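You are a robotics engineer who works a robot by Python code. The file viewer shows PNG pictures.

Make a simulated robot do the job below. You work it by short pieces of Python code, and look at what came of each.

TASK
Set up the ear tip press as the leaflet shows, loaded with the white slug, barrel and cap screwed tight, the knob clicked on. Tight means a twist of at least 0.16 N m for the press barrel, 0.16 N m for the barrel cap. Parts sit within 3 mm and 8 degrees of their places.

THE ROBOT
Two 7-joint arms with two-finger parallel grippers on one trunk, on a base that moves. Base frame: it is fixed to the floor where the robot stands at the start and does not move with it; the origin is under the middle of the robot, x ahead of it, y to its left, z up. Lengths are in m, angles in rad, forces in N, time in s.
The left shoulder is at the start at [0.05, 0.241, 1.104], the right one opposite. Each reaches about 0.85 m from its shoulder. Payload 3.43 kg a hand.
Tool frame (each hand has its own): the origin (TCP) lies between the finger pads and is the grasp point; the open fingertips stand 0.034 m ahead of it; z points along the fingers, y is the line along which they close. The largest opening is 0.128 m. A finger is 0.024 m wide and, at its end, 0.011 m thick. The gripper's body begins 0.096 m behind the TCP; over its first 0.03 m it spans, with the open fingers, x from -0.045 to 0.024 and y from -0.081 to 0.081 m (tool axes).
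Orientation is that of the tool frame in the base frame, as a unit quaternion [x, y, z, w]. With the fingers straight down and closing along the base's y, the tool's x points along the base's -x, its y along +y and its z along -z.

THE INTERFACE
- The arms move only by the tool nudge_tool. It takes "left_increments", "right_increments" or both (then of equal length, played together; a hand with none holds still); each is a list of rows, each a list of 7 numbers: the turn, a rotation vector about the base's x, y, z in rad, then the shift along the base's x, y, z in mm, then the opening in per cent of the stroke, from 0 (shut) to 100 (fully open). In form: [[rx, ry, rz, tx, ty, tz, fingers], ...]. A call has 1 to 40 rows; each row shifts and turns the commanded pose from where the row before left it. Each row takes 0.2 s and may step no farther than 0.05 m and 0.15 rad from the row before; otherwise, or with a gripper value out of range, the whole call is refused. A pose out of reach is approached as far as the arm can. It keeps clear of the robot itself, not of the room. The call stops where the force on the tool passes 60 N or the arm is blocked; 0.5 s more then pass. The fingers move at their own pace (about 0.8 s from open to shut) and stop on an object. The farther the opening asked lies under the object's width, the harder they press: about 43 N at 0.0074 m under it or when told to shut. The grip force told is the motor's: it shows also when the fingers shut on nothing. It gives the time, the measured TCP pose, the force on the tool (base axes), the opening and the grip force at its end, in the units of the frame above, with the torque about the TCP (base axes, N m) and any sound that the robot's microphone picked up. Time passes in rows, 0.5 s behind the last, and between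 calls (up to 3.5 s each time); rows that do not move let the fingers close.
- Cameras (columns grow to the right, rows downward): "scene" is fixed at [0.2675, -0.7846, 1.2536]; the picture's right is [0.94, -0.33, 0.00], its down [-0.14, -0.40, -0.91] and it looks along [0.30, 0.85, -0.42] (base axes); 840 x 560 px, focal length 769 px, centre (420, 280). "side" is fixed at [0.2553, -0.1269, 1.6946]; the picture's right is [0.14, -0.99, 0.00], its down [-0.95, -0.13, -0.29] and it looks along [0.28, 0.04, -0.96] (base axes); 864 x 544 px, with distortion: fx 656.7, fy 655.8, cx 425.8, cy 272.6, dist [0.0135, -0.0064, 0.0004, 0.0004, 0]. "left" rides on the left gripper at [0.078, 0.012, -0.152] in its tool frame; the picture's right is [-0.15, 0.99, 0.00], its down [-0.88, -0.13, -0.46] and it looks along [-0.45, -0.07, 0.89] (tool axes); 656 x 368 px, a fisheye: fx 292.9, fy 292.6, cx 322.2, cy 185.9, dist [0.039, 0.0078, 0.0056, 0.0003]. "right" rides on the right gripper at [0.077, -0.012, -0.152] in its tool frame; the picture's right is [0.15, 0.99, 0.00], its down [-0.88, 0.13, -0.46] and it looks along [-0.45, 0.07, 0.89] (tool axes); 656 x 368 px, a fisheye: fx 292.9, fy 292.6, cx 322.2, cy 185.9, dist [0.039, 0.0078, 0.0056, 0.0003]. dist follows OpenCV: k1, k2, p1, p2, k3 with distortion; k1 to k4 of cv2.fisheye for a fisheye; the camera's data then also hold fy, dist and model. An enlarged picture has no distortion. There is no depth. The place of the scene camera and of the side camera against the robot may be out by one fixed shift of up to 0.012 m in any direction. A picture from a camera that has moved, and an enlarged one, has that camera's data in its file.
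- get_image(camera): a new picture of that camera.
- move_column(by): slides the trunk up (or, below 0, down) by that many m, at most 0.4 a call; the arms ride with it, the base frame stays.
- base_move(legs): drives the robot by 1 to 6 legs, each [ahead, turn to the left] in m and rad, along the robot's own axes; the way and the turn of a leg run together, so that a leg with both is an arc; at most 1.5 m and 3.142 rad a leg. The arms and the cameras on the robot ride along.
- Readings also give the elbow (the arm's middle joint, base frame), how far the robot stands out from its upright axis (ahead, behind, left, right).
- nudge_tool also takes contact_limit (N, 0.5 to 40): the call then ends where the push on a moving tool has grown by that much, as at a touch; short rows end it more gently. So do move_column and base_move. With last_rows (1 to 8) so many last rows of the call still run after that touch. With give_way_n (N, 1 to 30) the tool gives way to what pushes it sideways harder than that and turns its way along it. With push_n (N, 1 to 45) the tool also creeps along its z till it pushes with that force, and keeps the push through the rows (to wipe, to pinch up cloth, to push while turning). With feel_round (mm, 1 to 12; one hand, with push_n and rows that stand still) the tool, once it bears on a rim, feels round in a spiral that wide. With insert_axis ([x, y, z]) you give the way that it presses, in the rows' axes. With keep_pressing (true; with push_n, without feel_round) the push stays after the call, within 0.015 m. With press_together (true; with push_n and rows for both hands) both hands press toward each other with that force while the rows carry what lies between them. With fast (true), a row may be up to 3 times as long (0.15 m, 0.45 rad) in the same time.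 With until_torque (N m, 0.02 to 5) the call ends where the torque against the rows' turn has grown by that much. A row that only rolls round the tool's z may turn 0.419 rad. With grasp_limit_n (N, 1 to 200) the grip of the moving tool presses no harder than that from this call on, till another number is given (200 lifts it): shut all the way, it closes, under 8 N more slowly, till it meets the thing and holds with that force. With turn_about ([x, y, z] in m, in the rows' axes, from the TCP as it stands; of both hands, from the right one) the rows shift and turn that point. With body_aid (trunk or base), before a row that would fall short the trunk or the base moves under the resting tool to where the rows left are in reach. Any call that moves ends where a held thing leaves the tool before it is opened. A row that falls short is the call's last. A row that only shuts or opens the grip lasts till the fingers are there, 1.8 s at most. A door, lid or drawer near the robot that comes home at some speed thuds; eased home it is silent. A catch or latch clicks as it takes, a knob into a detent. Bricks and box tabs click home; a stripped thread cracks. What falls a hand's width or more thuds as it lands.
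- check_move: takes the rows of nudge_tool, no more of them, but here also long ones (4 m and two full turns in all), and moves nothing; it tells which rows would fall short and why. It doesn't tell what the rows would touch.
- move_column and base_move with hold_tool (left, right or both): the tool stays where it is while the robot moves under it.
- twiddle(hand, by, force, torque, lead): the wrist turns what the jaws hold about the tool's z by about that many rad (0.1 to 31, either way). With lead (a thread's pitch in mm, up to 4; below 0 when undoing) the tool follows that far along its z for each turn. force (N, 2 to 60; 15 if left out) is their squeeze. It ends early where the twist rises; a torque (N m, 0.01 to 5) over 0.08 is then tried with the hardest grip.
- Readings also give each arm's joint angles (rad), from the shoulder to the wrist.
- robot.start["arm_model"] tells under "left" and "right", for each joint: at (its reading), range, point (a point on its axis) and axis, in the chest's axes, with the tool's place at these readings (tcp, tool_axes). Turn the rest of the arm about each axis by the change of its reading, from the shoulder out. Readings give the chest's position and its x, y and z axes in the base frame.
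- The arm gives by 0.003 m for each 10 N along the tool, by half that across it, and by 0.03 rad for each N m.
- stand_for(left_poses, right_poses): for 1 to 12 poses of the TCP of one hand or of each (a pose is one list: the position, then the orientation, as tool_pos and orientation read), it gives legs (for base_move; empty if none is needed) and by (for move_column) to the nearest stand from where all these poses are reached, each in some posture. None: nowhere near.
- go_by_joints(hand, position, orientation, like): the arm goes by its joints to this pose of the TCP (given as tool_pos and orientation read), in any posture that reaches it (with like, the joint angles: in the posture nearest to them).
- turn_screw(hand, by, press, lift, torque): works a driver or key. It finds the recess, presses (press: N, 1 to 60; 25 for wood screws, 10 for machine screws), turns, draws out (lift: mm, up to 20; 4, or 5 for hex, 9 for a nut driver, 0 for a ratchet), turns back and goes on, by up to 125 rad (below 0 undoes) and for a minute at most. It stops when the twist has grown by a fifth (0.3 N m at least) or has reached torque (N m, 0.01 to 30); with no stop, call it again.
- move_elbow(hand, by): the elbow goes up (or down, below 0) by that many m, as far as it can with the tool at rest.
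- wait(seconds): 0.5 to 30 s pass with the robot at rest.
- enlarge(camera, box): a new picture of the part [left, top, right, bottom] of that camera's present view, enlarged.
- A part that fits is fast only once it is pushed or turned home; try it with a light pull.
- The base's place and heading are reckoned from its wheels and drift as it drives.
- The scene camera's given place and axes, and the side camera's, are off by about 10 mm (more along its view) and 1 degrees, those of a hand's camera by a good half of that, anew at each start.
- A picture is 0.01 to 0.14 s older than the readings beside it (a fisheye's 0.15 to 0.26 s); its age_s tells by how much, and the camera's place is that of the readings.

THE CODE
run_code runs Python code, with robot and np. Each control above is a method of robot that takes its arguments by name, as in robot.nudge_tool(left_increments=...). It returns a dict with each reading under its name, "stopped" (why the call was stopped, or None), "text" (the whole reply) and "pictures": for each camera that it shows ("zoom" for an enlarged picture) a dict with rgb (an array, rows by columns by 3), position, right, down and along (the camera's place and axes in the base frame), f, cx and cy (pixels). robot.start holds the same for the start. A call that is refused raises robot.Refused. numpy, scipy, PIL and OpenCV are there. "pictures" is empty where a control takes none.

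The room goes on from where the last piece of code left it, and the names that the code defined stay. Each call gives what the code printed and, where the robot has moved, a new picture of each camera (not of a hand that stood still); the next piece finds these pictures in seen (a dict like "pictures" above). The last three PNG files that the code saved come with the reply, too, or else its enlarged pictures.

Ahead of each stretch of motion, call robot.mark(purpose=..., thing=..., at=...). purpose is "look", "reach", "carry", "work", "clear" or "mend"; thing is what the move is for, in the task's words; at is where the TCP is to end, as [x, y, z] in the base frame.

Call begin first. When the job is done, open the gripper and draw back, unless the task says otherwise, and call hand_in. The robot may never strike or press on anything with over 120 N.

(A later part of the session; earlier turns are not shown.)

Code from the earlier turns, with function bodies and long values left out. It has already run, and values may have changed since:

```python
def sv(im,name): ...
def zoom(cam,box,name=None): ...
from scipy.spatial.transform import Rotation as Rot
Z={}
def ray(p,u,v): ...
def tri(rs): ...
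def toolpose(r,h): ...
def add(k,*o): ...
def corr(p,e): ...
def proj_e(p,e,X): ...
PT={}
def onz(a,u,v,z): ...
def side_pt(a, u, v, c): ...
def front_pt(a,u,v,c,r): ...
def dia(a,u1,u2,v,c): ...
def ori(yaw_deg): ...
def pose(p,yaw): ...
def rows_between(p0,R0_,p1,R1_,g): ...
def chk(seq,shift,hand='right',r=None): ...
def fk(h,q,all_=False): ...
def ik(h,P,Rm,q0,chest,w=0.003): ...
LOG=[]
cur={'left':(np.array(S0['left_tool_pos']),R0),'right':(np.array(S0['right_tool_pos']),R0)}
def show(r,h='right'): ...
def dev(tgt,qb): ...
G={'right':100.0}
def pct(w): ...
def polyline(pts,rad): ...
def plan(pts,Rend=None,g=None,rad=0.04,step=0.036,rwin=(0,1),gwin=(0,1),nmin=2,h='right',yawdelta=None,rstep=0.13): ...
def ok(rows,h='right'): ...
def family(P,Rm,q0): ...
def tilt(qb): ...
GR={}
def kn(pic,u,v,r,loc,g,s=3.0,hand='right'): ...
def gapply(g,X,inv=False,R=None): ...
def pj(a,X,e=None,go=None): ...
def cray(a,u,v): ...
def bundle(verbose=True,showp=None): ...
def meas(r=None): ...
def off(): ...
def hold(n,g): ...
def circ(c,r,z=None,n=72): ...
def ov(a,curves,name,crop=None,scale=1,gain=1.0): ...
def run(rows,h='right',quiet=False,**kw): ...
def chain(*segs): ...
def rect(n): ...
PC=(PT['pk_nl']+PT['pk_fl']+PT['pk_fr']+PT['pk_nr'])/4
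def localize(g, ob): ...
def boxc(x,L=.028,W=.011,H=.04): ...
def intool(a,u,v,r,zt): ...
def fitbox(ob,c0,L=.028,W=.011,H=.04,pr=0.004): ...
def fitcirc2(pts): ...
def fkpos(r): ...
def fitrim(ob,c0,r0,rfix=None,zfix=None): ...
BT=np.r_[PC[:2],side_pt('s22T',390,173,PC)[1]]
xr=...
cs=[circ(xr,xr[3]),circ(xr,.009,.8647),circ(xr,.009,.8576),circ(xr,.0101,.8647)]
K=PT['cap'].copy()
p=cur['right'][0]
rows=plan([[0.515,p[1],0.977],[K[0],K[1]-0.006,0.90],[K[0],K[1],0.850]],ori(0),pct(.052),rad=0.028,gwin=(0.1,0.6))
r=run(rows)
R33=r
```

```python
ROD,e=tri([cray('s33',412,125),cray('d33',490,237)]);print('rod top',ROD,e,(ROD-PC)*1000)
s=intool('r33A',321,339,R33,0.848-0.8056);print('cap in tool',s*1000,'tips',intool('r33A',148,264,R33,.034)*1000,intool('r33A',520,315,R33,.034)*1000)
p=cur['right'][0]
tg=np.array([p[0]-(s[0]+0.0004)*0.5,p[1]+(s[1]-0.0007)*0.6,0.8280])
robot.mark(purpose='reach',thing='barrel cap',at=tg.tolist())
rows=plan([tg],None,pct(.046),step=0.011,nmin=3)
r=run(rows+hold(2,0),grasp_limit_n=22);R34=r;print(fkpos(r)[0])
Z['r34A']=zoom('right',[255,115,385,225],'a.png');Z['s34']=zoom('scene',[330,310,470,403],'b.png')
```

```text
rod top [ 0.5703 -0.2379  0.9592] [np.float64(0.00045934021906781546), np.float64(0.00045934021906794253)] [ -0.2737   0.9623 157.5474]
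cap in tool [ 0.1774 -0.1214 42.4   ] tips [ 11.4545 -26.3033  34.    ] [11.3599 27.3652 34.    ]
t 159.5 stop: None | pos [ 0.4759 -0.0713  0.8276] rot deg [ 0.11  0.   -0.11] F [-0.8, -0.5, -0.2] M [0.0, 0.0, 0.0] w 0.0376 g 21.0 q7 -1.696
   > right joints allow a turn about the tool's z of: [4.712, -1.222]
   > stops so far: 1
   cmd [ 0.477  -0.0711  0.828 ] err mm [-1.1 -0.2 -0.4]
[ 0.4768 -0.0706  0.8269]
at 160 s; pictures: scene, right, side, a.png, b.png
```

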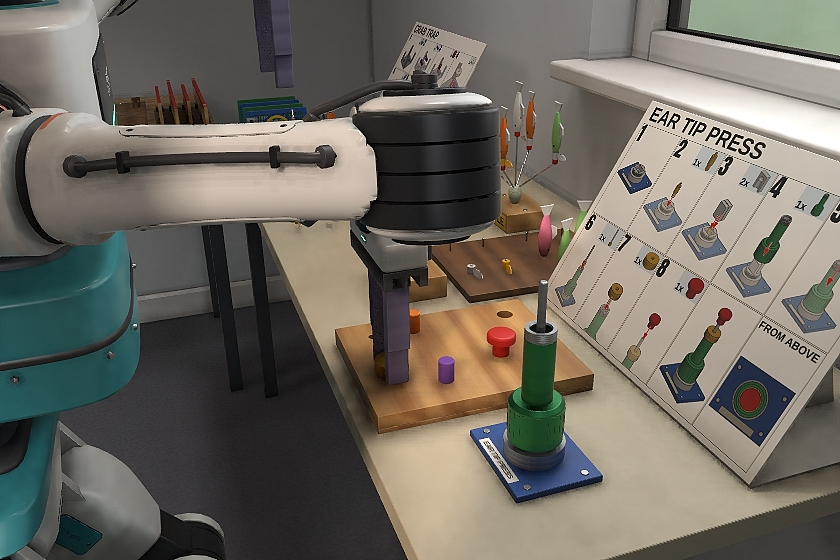

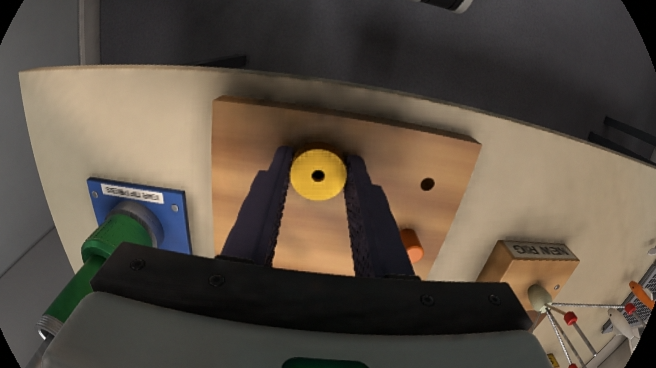

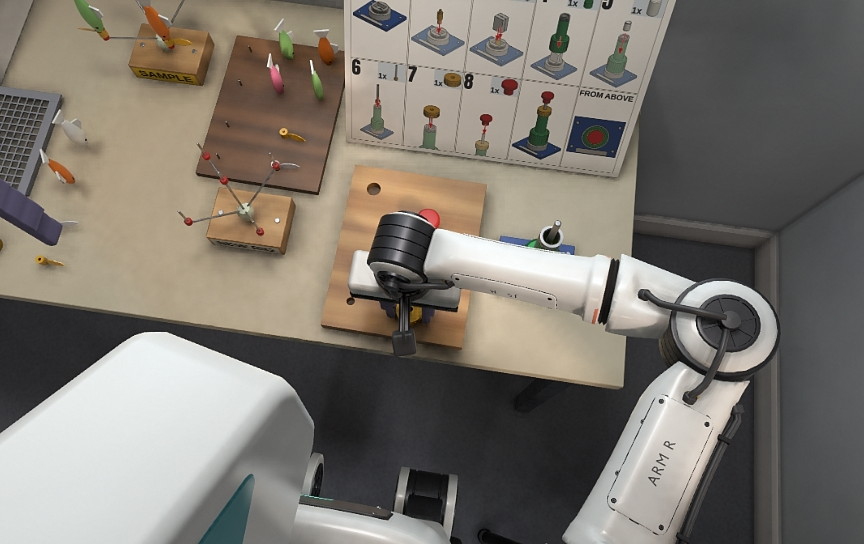

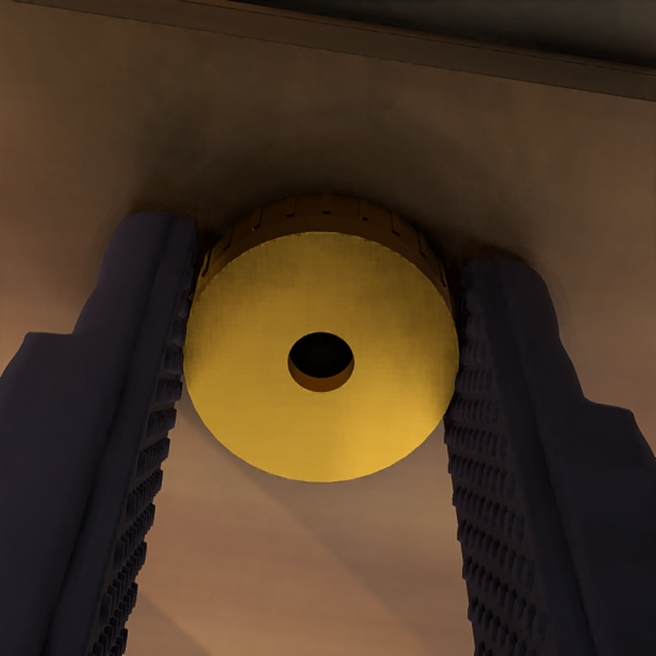

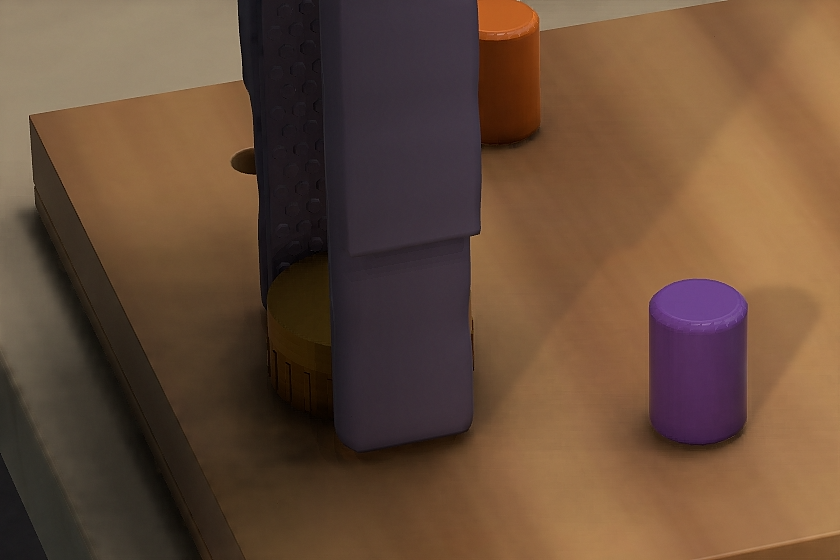

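```python
print(intool('r34A',321,361,R34,0.8272-0.8056)*1000)
p=cur['right'][0];tg=np.array([0.5703,-0.2382,0.994])
robot.mark(purpose='carry',thing='barrel cap',at=[tg[0],tg[1],0.948])
rows=plan([[p[0]+0.004,p[1]-0.006,0.93],[0.545,-0.19,1.022],[tg[0],tg[1],1.022],tg],ori(30),0,rad=0.05,rwin=(0.1,0.85));print(len(rows),ok(rows))
r=run(rows);R35=r;print(fkpos(r)[0])
Z['r35A']=zoom('right',[255,105,385,225],'a.png');Z['s35']=zoom('scene',[480,250,610,355],'b.png');Z['d35']=zoom('side',[495,185,615,261],'c.png')
```

```text
[-2.1209  0.6642 21.6   ]
13 every row is in reach
t 162.4 stop: None | pos [ 0.5702 -0.2367  0.9922] rot deg [ 0.08 -0.14 30.13] F [0.2, 0.2, -0.8] M [-0.01, -0.02, -0.01] w 0.0376 g 20.9 q7 -2.822
   > right joints allow a turn about the tool's z of: [5.934, -0.175]
   > stops so far: 1
   cmd [ 0.5703 -0.2382  0.994 ] err mm [-0.1  1.5 -1.8]
[ 0.5703 -0.2364  0.9933]
at 162 s; pictures: scene, right, side, a.png, b.png, c.png
```

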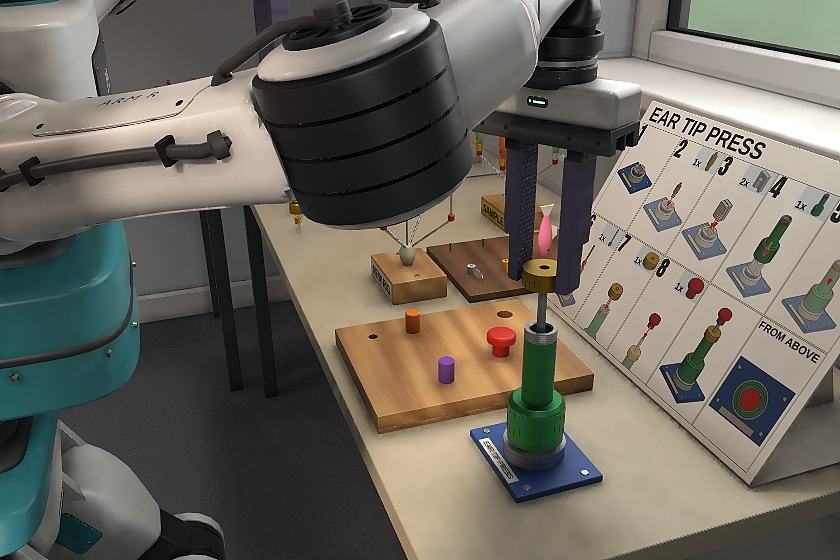

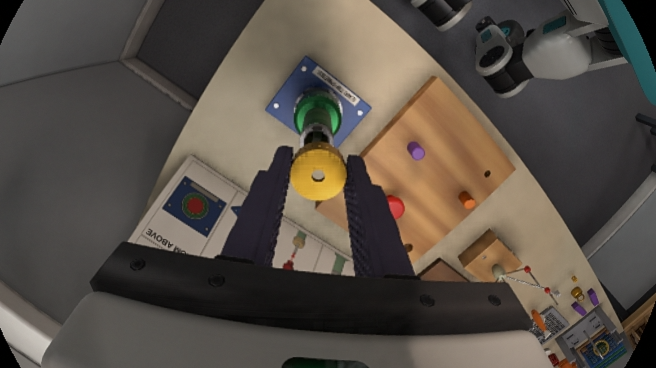

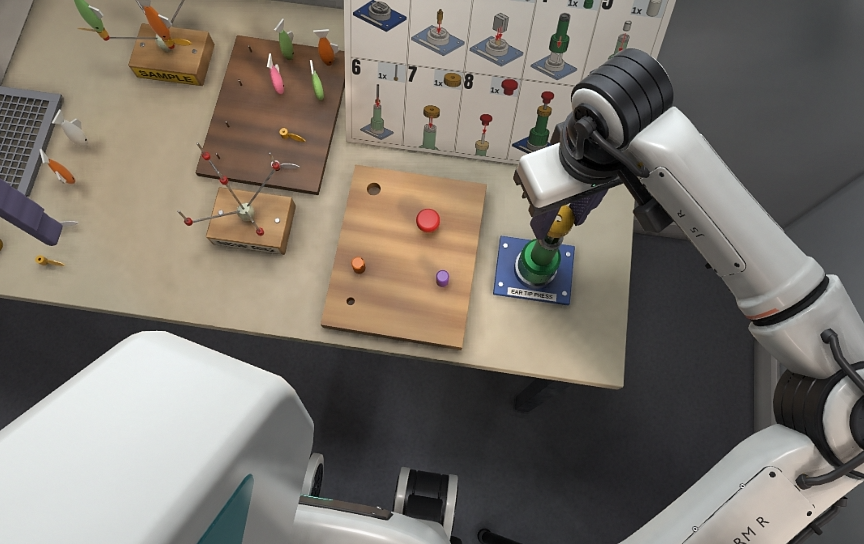

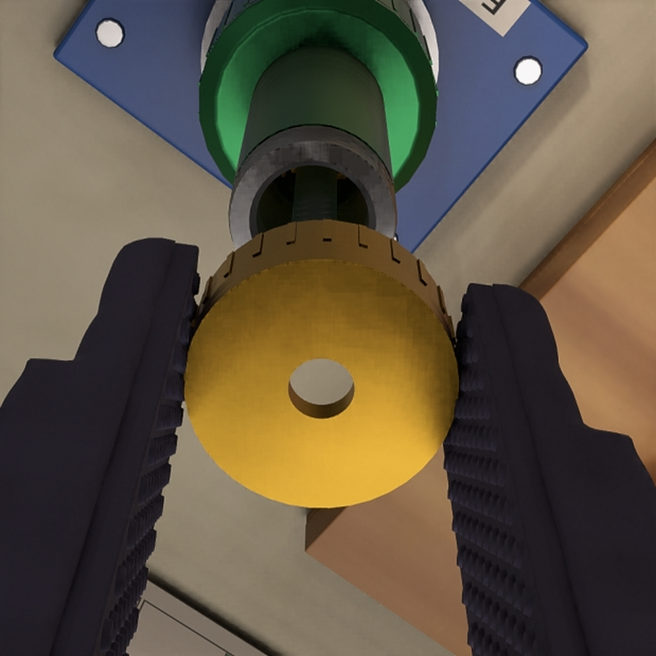

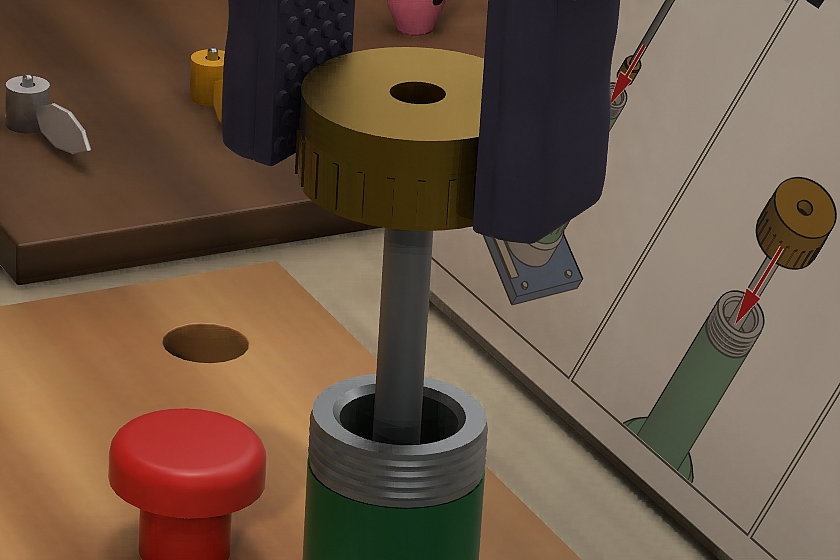

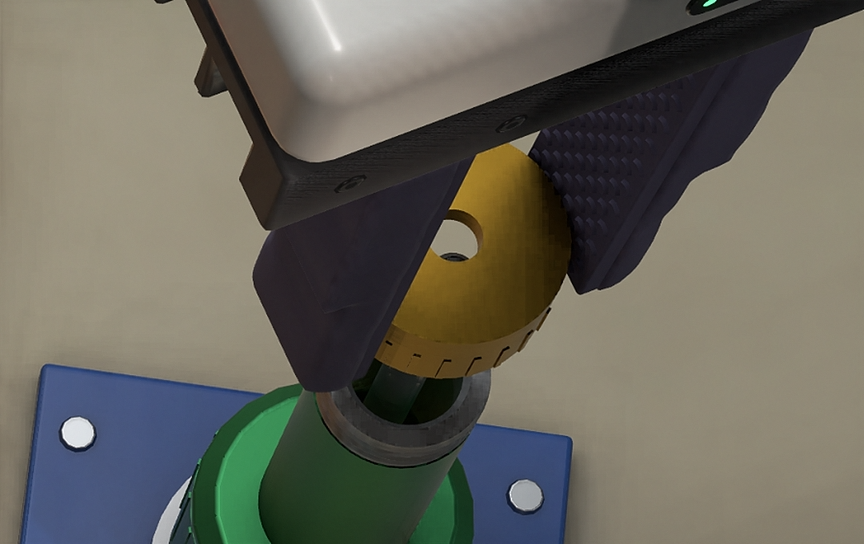

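```python
H,e=tri([cray('s35',418,92.5),cray('d35',455,235.5)]);print('hole',H,e,'rel rod',(H-ROD)*1000)
GR['r35A']='35';localize('35',[('sc_fr','r35A',110,33),('sc_nl','r35A',528,71)])
print('hand: hole',onz('r35A',321.5,388,H[2]),'barrel',fitrim([('r35A',u,v) for u,v in ((229,215),(396,215),(313,141),(250,165),(378,165))],BT,.0147,rfix=.0147,zfix=.913))
```

```text
hole [ 0.5718 -0.2355  0.9713] [np.float64(0.000466736521262711), np.float64(0.0004667365212628842)] rel rod [ 1.4447  2.3558 12.1834]
loc 35 [ 0.9411  0.0042  2.0361 -0.2954 -0.4644  0.2156] max res px 1.1
centre [ 0.5704 -0.2388  0.913 ] rel PC [-0.25 -0.01] r 14.7 res [ 0.14 -0.09 -0.38  0.13  0.44  0.02  0.  ]
hand: hole [ 0.573  -0.2343  0.9713] barrel [ 0.5704 -0.2388  0.913   0.0147]
at 162 s; pictures: none, as the robot has not moved
```

```python
robot.mark(purpose='carry',thing='barrel cap',at=[0.569,-0.2400,0.949])
rows=[[0,0,0,-1.3,-1.9,-1.5,0],[0,0,0,0,0,-3,0],[0,0,0,0,0,-3,0],[0,0,0,0,0,-3,0]]+[[0,0,0,0,0,-5,0]]*6+[[0,0,0,0,0,-2.2,0]]*5
r=run(rows,contact_limit=5);R36=r;print(fkpos(r)[0])
Z['r36A']=zoom('right',[255,105,385,225],'a.png');Z['s36']=zoom('scene',[480,265,610,370],'b.png');Z['d36']=zoom('side',[495,195,615,271],'c.png')
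```

```text
t 166.0 stop: stopped in row 15 (right hand): the force on the tool changed by as much as was asked; the commanded pose now lies on the row's line, as far along as the tool got | pos [ 0.5688 -0.239   0.9467] rot deg [ 0.08 -0.14 30.13] F [0.5, 0.4, 0.3] M [-0.02, 0.01, 0.02] w 0.0376 g 20.5 q7 -2.813
   > right joints allow a turn about the tool's z of: [5.76, -0.175]
   > stops so far: 1
   > stopped in row 15 (right hand): the force on the tool changed by as much as was asked; the commanded pose now lies on the row's line, as far along as the tool got
   cmd [ 0.569  -0.2401  0.9467] err mm [-0.2  1.1  0. ]
[ 0.5686 -0.2394  0.9473]
at 166 s; pictures: scene, right, side, a.png, b.png, c.png
```

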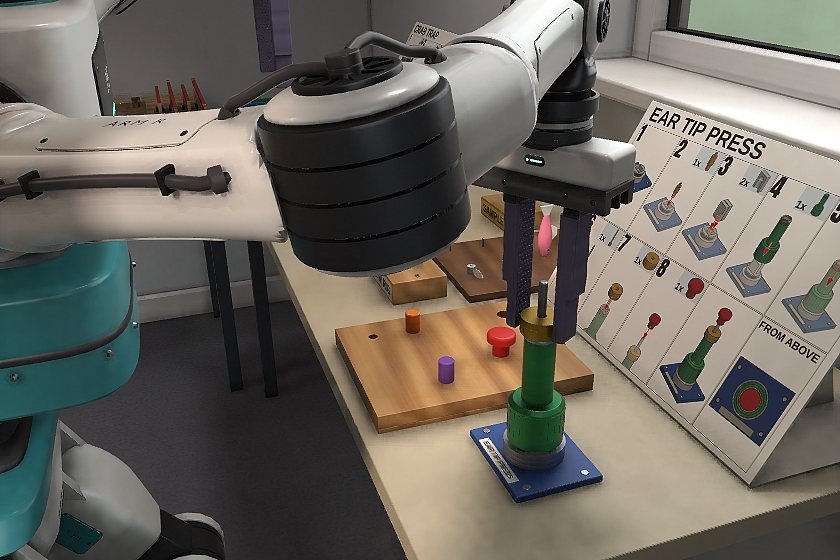

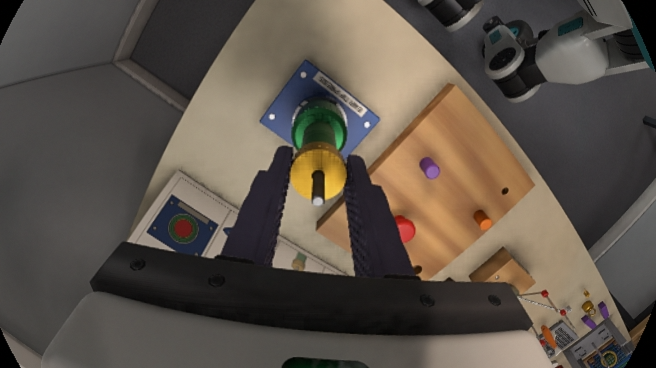

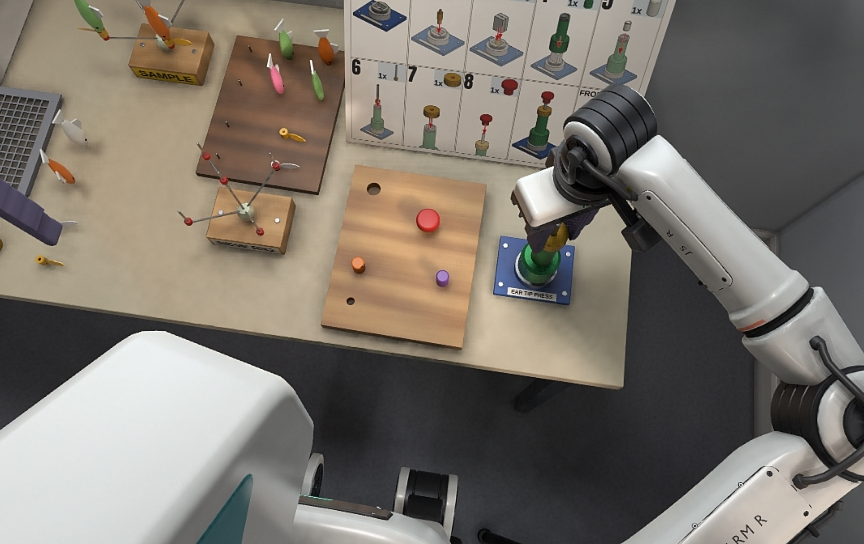

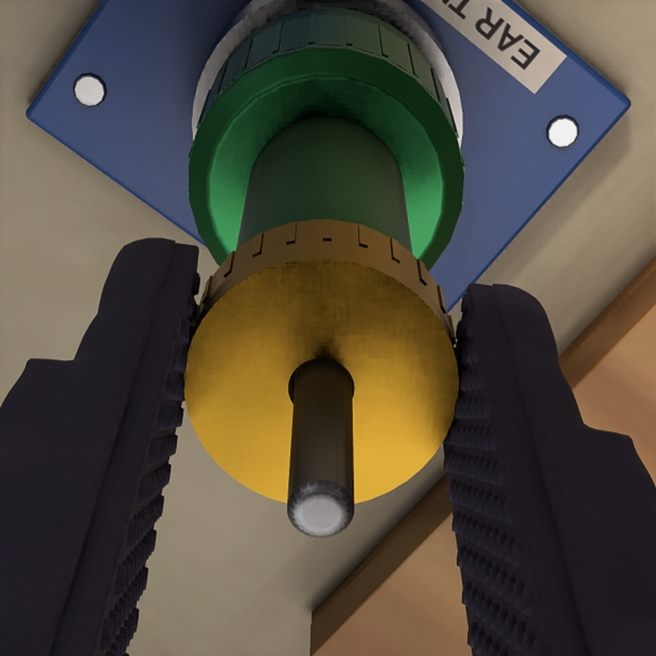

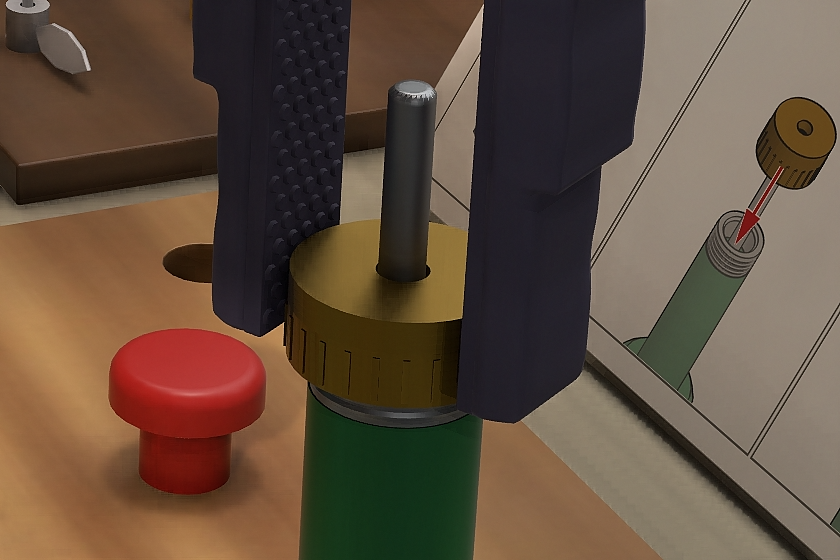

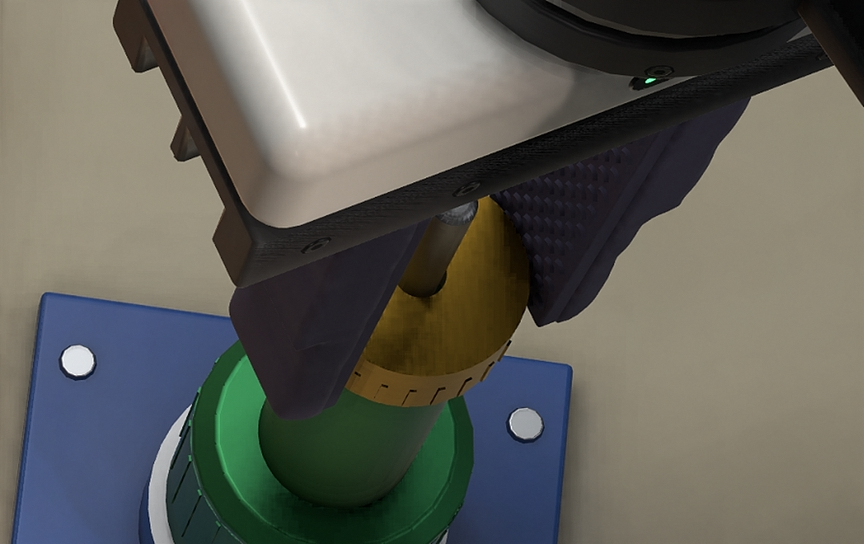

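```python
robot.mark(purpose='work',thing='barrel cap',at=[0.5703,-0.2400,0.945])
e0=2.0*np.array([np.cos(np.radians(33)),np.sin(np.radians(33)),0])
th=np.r_[0,np.cumsum([-0.08]+[-0.147]*37+[-0.08])]
P=[-Rot.from_euler('z',t).apply(e0) for t in th]
rows=[[0,0,float(th[i+1]-th[i]),float(P[i+1][0]-P[i][0]),float(P[i+1][1]-P[i][1]),0,0] for i in range(len(th)-1)]
print(len(rows),th[-1],ok(rows))
r=run(rows,push_n=4,until_torque=0.15,grasp_limit_n=18);R37=r;print(fkpos(r)[0])
Z['r37A']=zoom('right',[255,105,385,225],'a.png');Z['s37']=zoom('scene',[480,265,610,370],'b.png')
```

```text
39 -5.599 every row is in reach
t 174.2 stop: None | pos [ 0.5689 -0.2394  0.9444] rot deg [ 0.19 -0.13 69.06] F [-3.0, 1.5, 2.9] M [-0.02, -0.06, 0.03] w 0.0376 g 21.0 q7 2.777
   > right joints allow a turn about the tool's z of: [0.175, -5.76]
   > stops so far: 1
   cmd [ 0.5689 -0.2394  0.9444] err mm [0. 0. 0.]
[ 0.5695 -0.2402  0.9462]
at 174 s; pictures: scene, right, side, a.png, b.png
```

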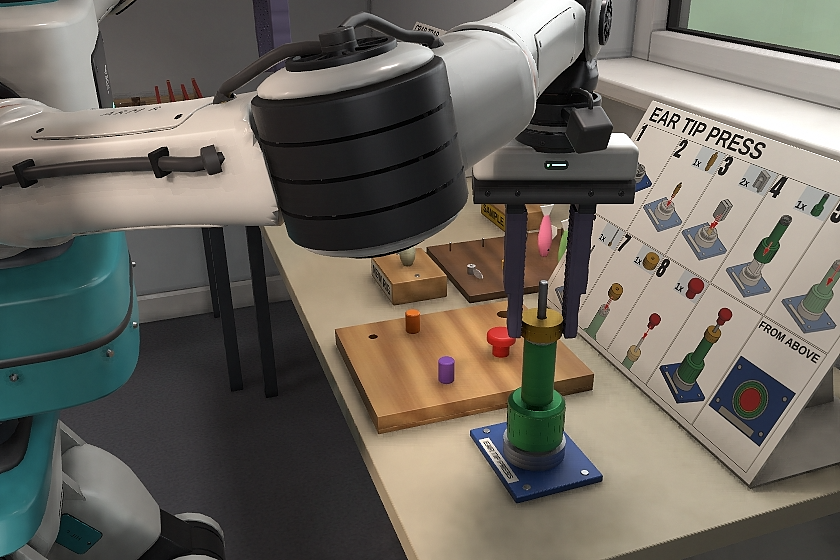

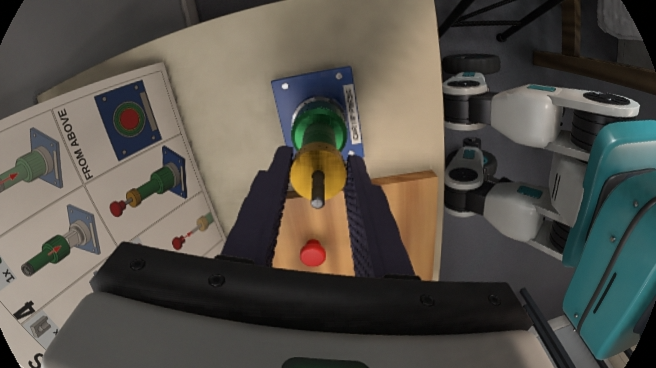

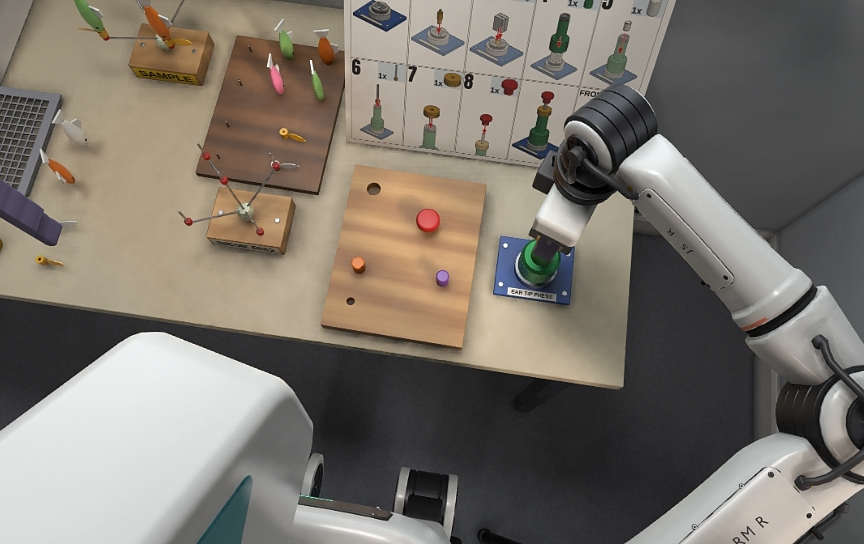

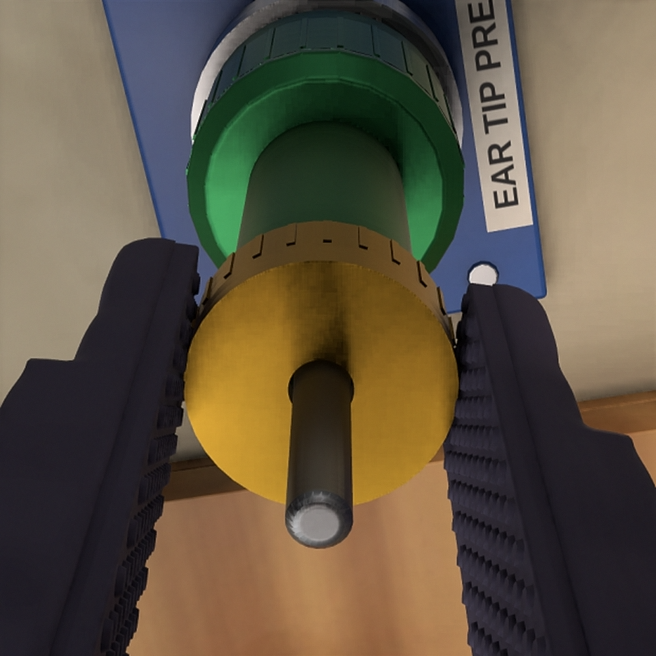

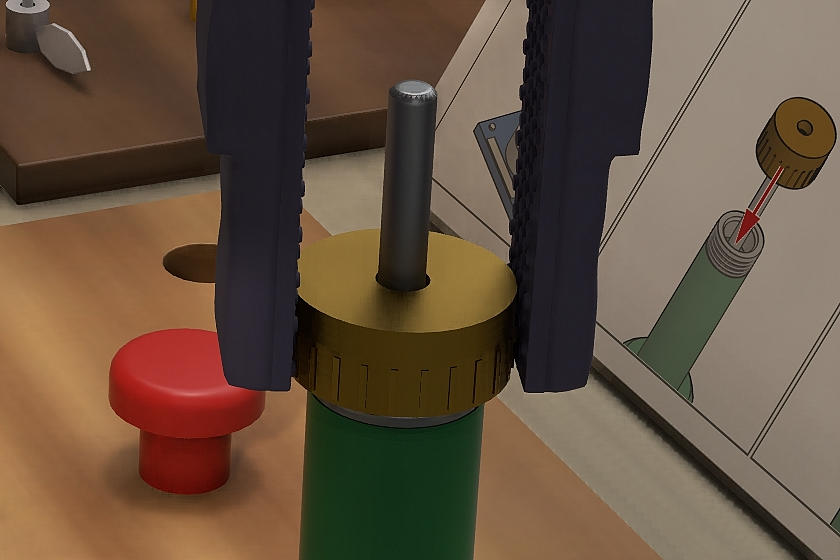

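```python
def stroke(shift=(0,0),lim=0.12,grip=9):
    g=pct(.048)
    rows=hold(1,g)+[[0,0,0.14,shift[0],shift[1],0.5,g]]+[[0,0,0.3,0,0,0,g]]+[[0,0,0.4,0,0,0,g]]*12+[[0,0,0.24,0,0,0,g]]+[[0,0,0.12,0,0,0,g]]+hold(2,0)
    r=run(rows,grasp_limit_n=grip);print(fkpos(r)[0])
    if r['stopped']: return r
    rows=[[0,0,-0.1,0,0,0,0]]+[[0,0,-0.2,0,0,0,0]]*27+[[0,0,-0.1,0,0,0,0]]
    r=run(rows,push_n=3,until_torque=lim);print(fkpos(r)[0]);return r
robot.mark(purpose='work',thing='barrel cap',at=[0.5705,-0.2380,0.943])
r=stroke((0.4,2.0));R38=r
Z['r38A']=zoom('right',[255,105,385,225],'a.png');Z['s38']=zoom('scene',[480,265,610,370],'b.png')
```

```text
t 180.1 stop: None | pos [ 0.5698 -0.2374  0.9436] rot deg [ 0.22 -0.06 30.49] F [-1.6, 1.2, -0.9] M [-0.01, 0.01, 0.03] w 0.0381 g 6.7 q7 -2.819
   > right joints allow a turn about the tool's z of: [5.76, -0.175]
   > stops so far: 1
   cmd [ 0.5693 -0.2374  0.9449] err mm [ 0.5  0.  -1.3]
[ 0.5706 -0.2386  0.9434]
t 186.4 stop: None | pos [ 0.5698 -0.2394  0.9414] rot deg [ 0.09 -0.06 69.06] F [-2.7, 0.6, 1.8] M [0.04, 0.05, 0.05] w 0.0381 g 6.7 q7 2.789
   > right joints allow a turn about the tool's z of: [0.175, -5.76]
   > stops so far: 1
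   cmd [ 0.5698 -0.2394  0.9414] err mm [0. 0. 0.]
[ 0.57   -0.2393  0.9406]
at 186 s; pictures: scene, right, side, a.png, b.png
```

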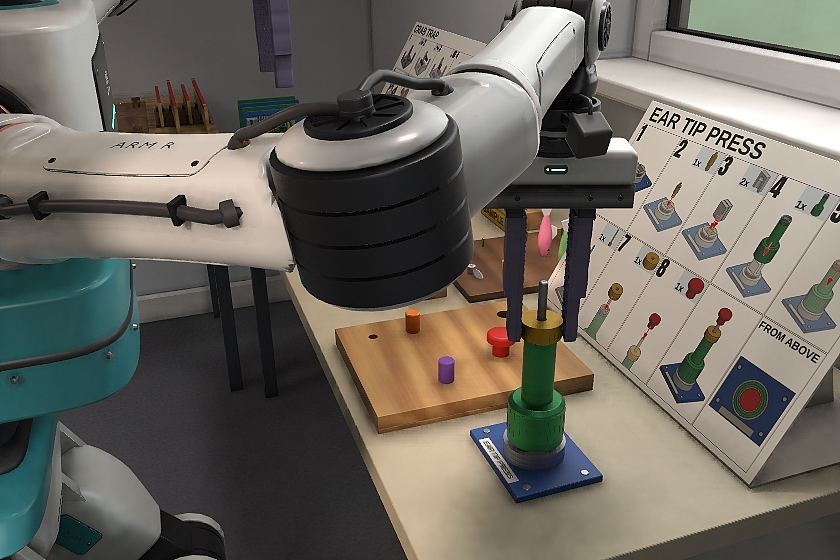

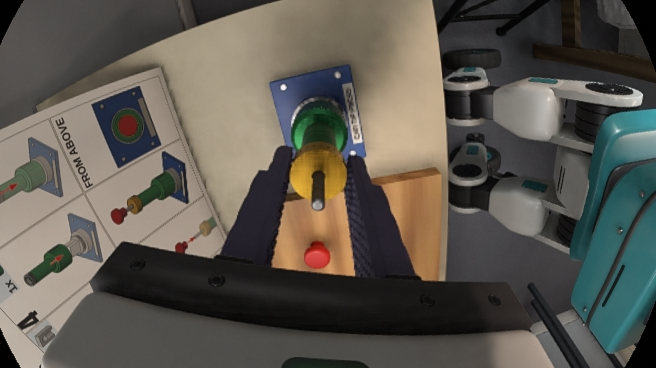

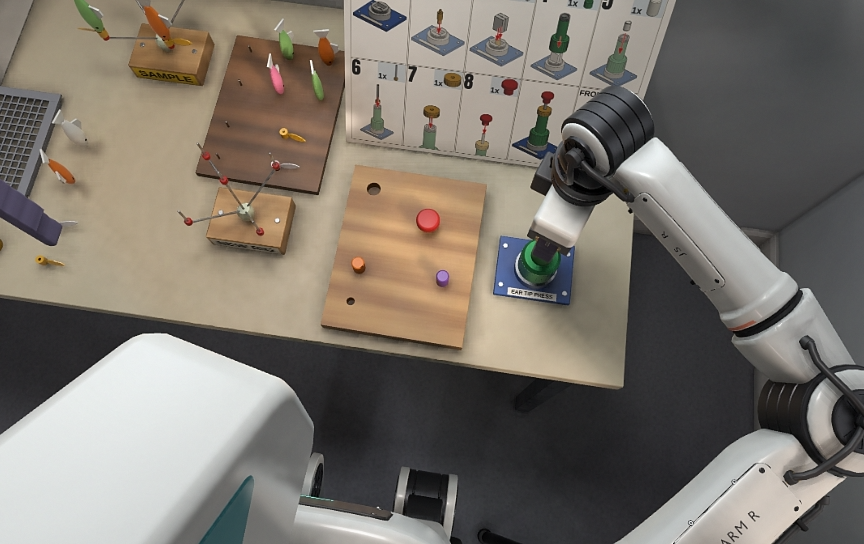

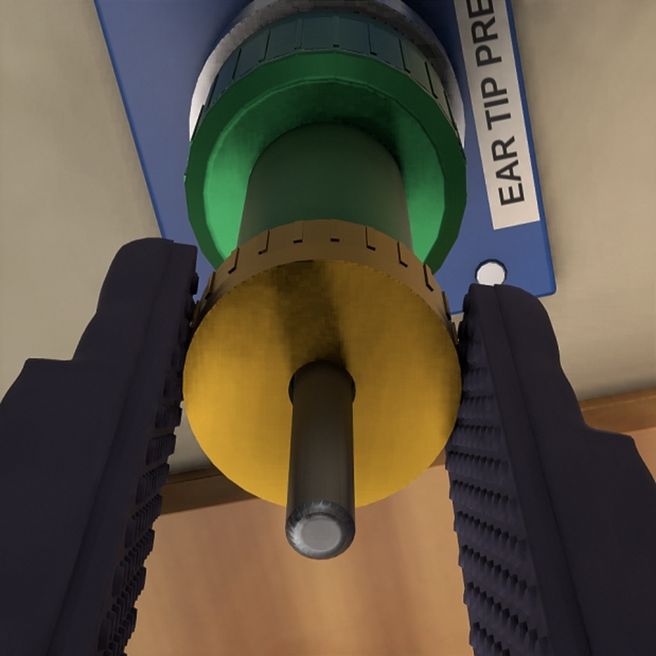

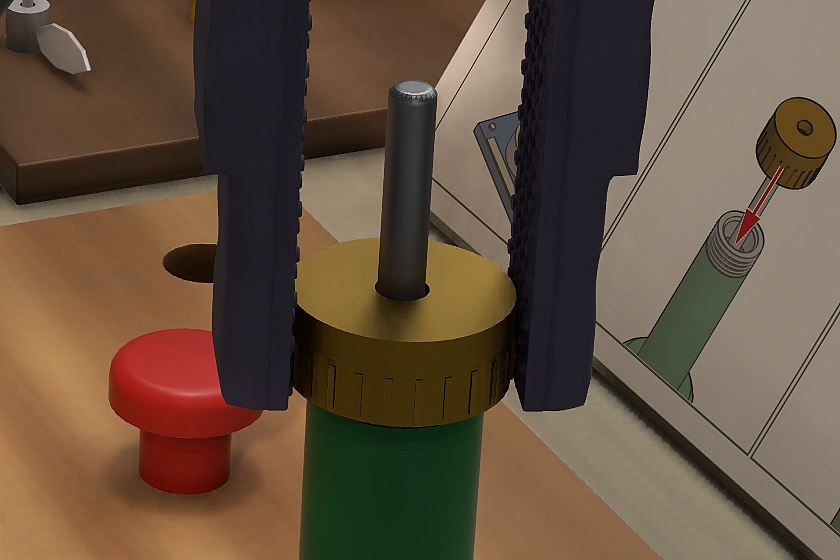

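```python
def stroke(shift=(0,0,0),lim=0.12,grip=11):
    g=pct(.048)
    rows=hold(1,g)+[[0,0,0.14,shift[0],shift[1],shift[2],g]]+[[0,0,0.3,0,0,0,g]]+[[0,0,0.4,0,0,0,g]]*12+[[0,0,0.24,0,0,0,g]]+[[0,0,0.12,0,0,0,g]]+hold(2,0)
    r=run(rows,grasp_limit_n=grip);print(fkpos(r)[0])
    if r['stopped']: return r
    rows=[[0,0,-0.1,0,0,0,0]]+[[0,0,-0.2,0,0,0,0]]*27+[[0,0,-0.1,0,0,0,0]]
    r=run(rows,push_n=2,until_torque=lim);print(fkpos(r)[0]);return r
robot.mark(purpose='work',thing='barrel cap',at=[0.5705,-0.2380,0.941])
r=stroke((-0.3,0.3,2.0));R39=r
Z['r39A']=zoom('right',[255,105,385,225],'a.png');Z['s39']=zoom('scene',[480,265,610,370],'b.png')
```

```text
t 192.1 stop: None | pos [ 0.5694 -0.2382  0.9416] rot deg [ 0.31  0.27 30.27] F [-0.1, 0.5, -0.4] M [-0.03, 0.0, 0.0] w 0.037 g 13.3 q7 -2.812
   > right joints allow a turn about the tool's z of: [5.76, -0.175]
   > stops so far: 1
   cmd [ 0.5695 -0.2391  0.9434] err mm [-0.1  0.9 -1.8]
[ 0.57   -0.2379  0.9407]
t 198.3 stop: None | pos [ 0.5698 -0.2382  0.9402] rot deg [ 0.09 -0.07 69.13] F [-2.8, 1.1, 2.0] M [0.0, 0.01, 0.01] w 0.037 g 13.0 q7 2.794
   > right joints allow a turn about the tool's z of: [0.175, -5.76]
   > stops so far: 1
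   cmd [ 0.5698 -0.2382  0.9402] err mm [0. 0. 0.]
[ 0.5701 -0.2376  0.939 ]
at 198 s; pictures: scene, side, a.png, b.png
```

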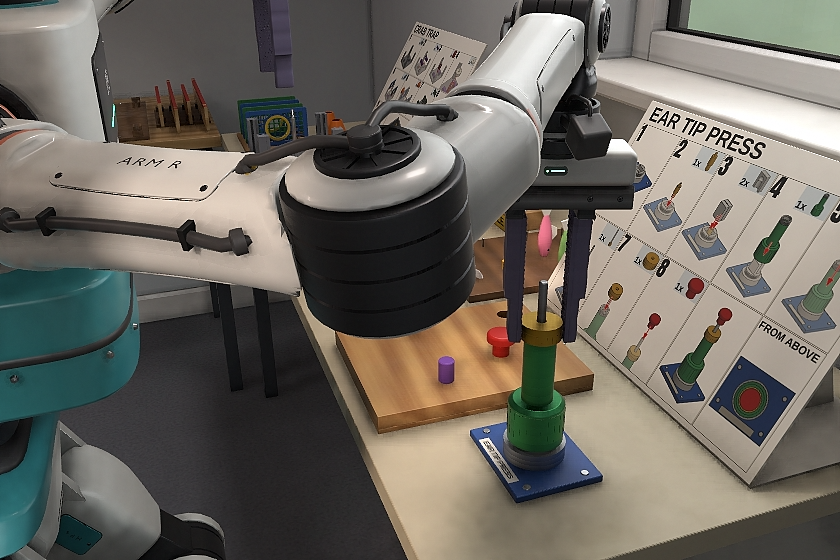

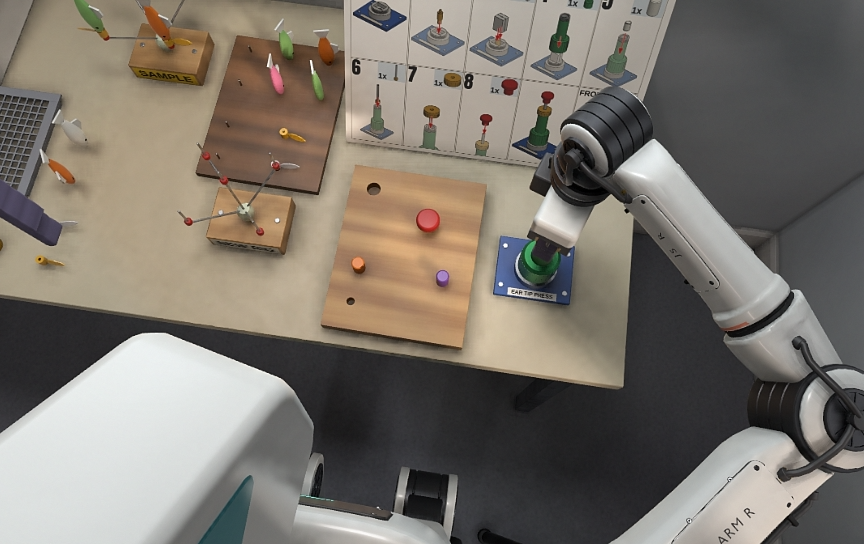

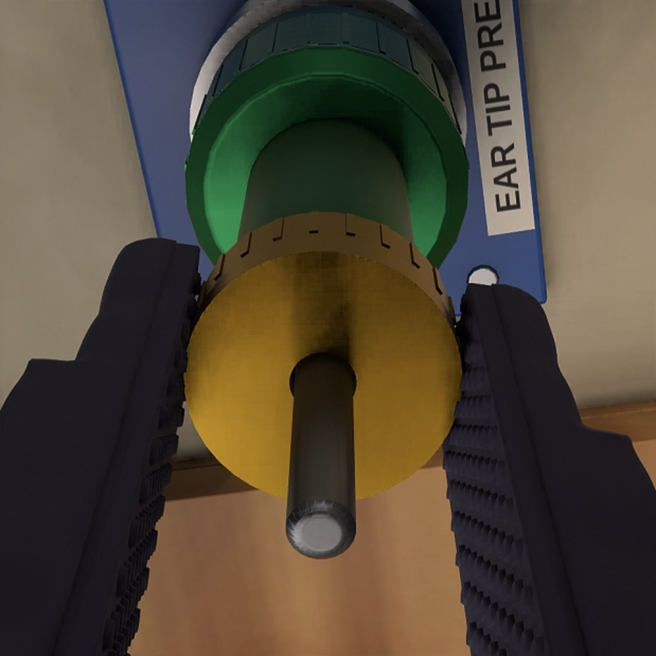

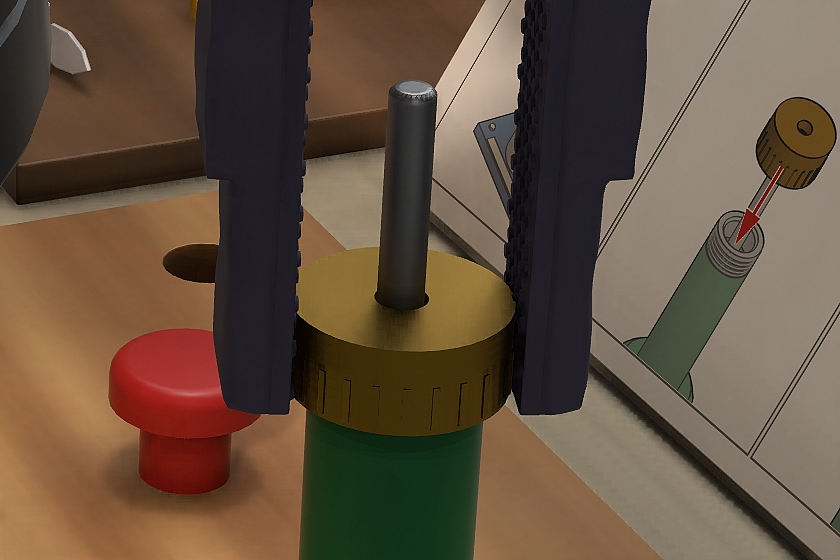

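```python
robot.mark(purpose='work',thing='barrel cap',at=[0.5700,-0.2380,0.939])
r=robot.twiddle(hand='right',by=14.0,force=18,torque=0.26,lead=2.0);LOG.append(r);show(r);R40=r;print(fkpos(r)[0])
Z['r40A']=zoom('right',[255,105,385,225],'a.png');Z['s40']=zoom('scene',[480,265,610,370],'b.png');Z['s40B']=zoom('scene',[455,375,615,500],'c.png')
```

```text
t 221.5 stop: the twist at the wrist rose to the torque asked for | pos [ 0.571  -0.2371  0.938 ] rot deg [  0.01  -0.34 177.82] F [0.4, 0.5, 1.0] M [-0.01, 0.01, -0.01] w 0.0566 g 0.0 q7 0.901
   > stops so far: 1
   > fingers rolled: 1.868
   > strokes: 3
   > stopped: the twist at the wrist rose to the torque asked for
[ 0.57   -0.238   0.9385]
at 222 s; pictures: scene, right, side, a.png, b.png, c.png
```

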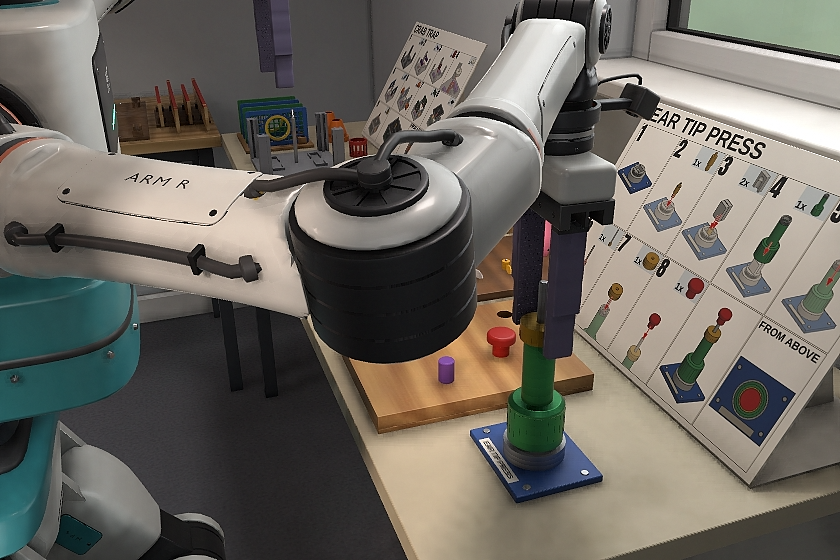

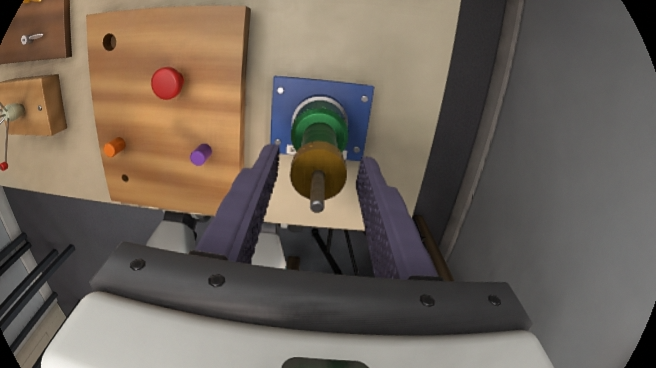

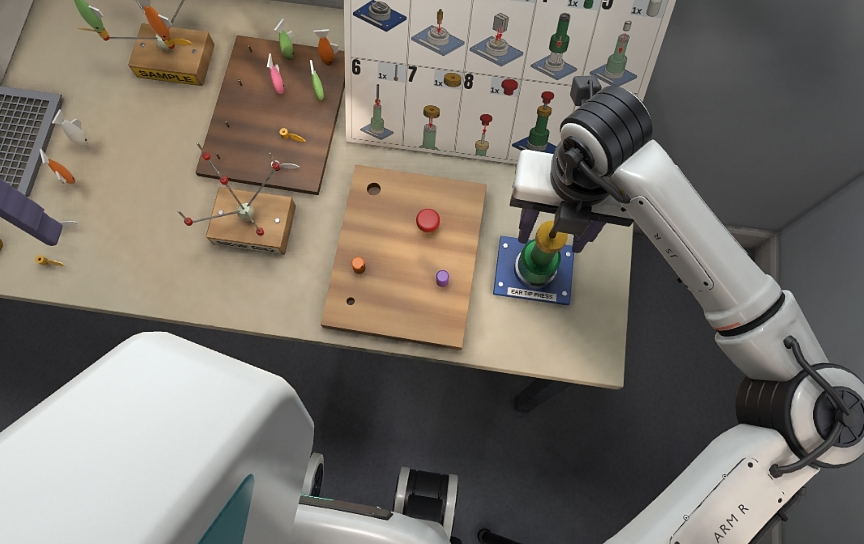

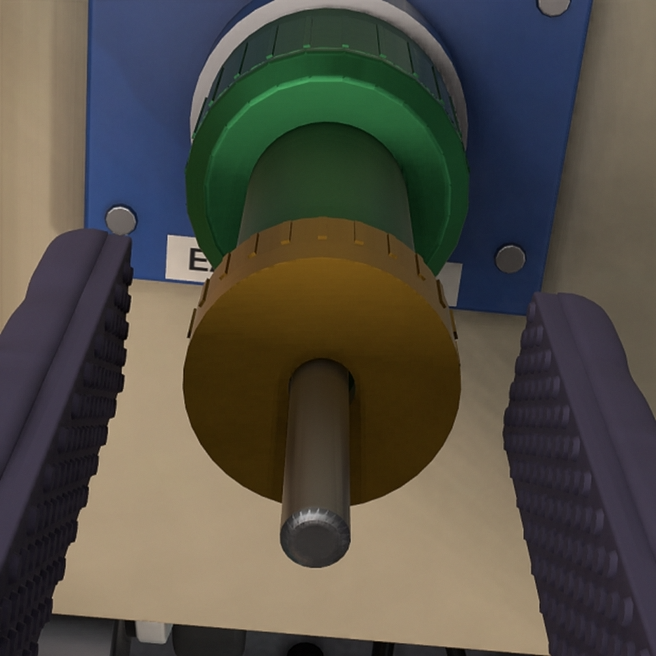

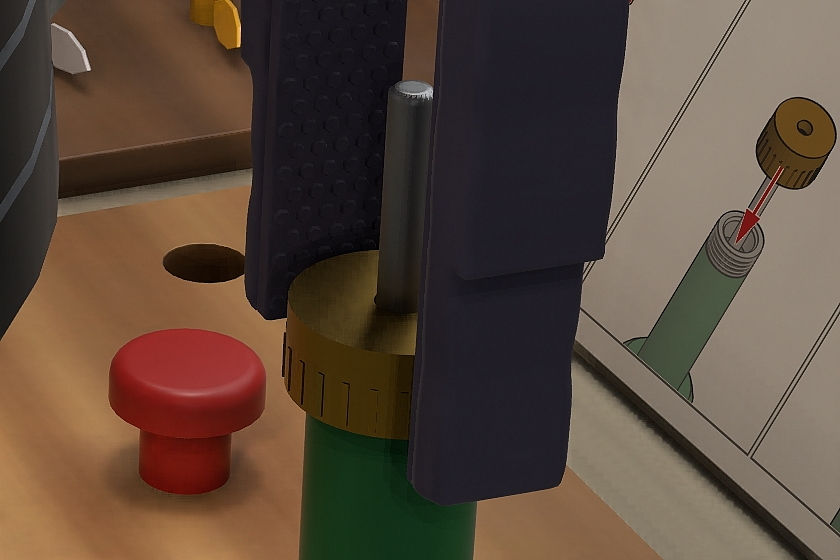

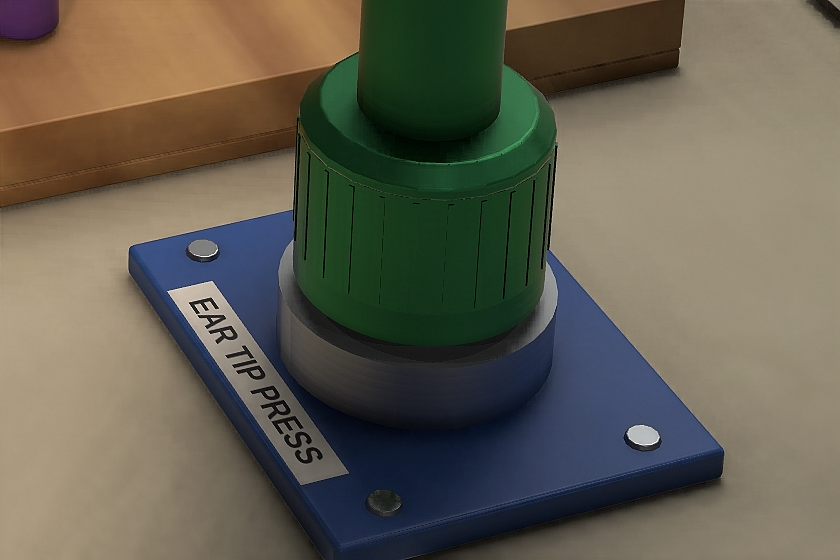

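```python
Rk=ori(-182.2)
cur['right']=(np.array([0.5702,-0.2380,0.9385]),Rot.from_quat(R40['right_orientation']));G['right']=pct(0.0566)
N=PT['knobtop'].copy()
robot.mark(purpose='clear',thing='barrel cap',at=[0.615,-0.236,0.968])
robot.mark(purpose='reach',thing='knob',at=[N[0],N[1],0.835])
rows=plan([[0.618,-0.238,0.972],[N[0],N[1]-0.008,0.925],[N[0],N[1],0.860]],Rk,pct(.048),rad=0.025,gwin=(0.4,0.9));print(len(rows),ok(rows))
r=run(rows);R41=r;print(fkpos(r)[0])
Z['r41A']=zoom('right',[255,105,385,215],'a.png');Z['s41']=zoom('scene',[480,260,610,365],'b.png');Z['d41']=zoom('side',[495,195,615,271],'c.png')
```

```text
11 every row is in reach
t 224.4 stop: None | pos [ 0.6083 -0.0771  0.8602] rot deg [  0.46   0.12 177.71] F [0.3, -0.6, -0.4] M [0.01, -0.04, -0.04] w 0.0504 g 0.1 q7 1.054
   > right joints allow a turn about the tool's z of: [1.92, -4.014]
   > stops so far: 1
   cmd [ 0.6088 -0.0762  0.86  ] err mm [-0.5 -0.9  0.2]
[ 0.6082 -0.077   0.8601]
at 224 s; pictures: scene, right, side, a.png, b.png, c.png
```

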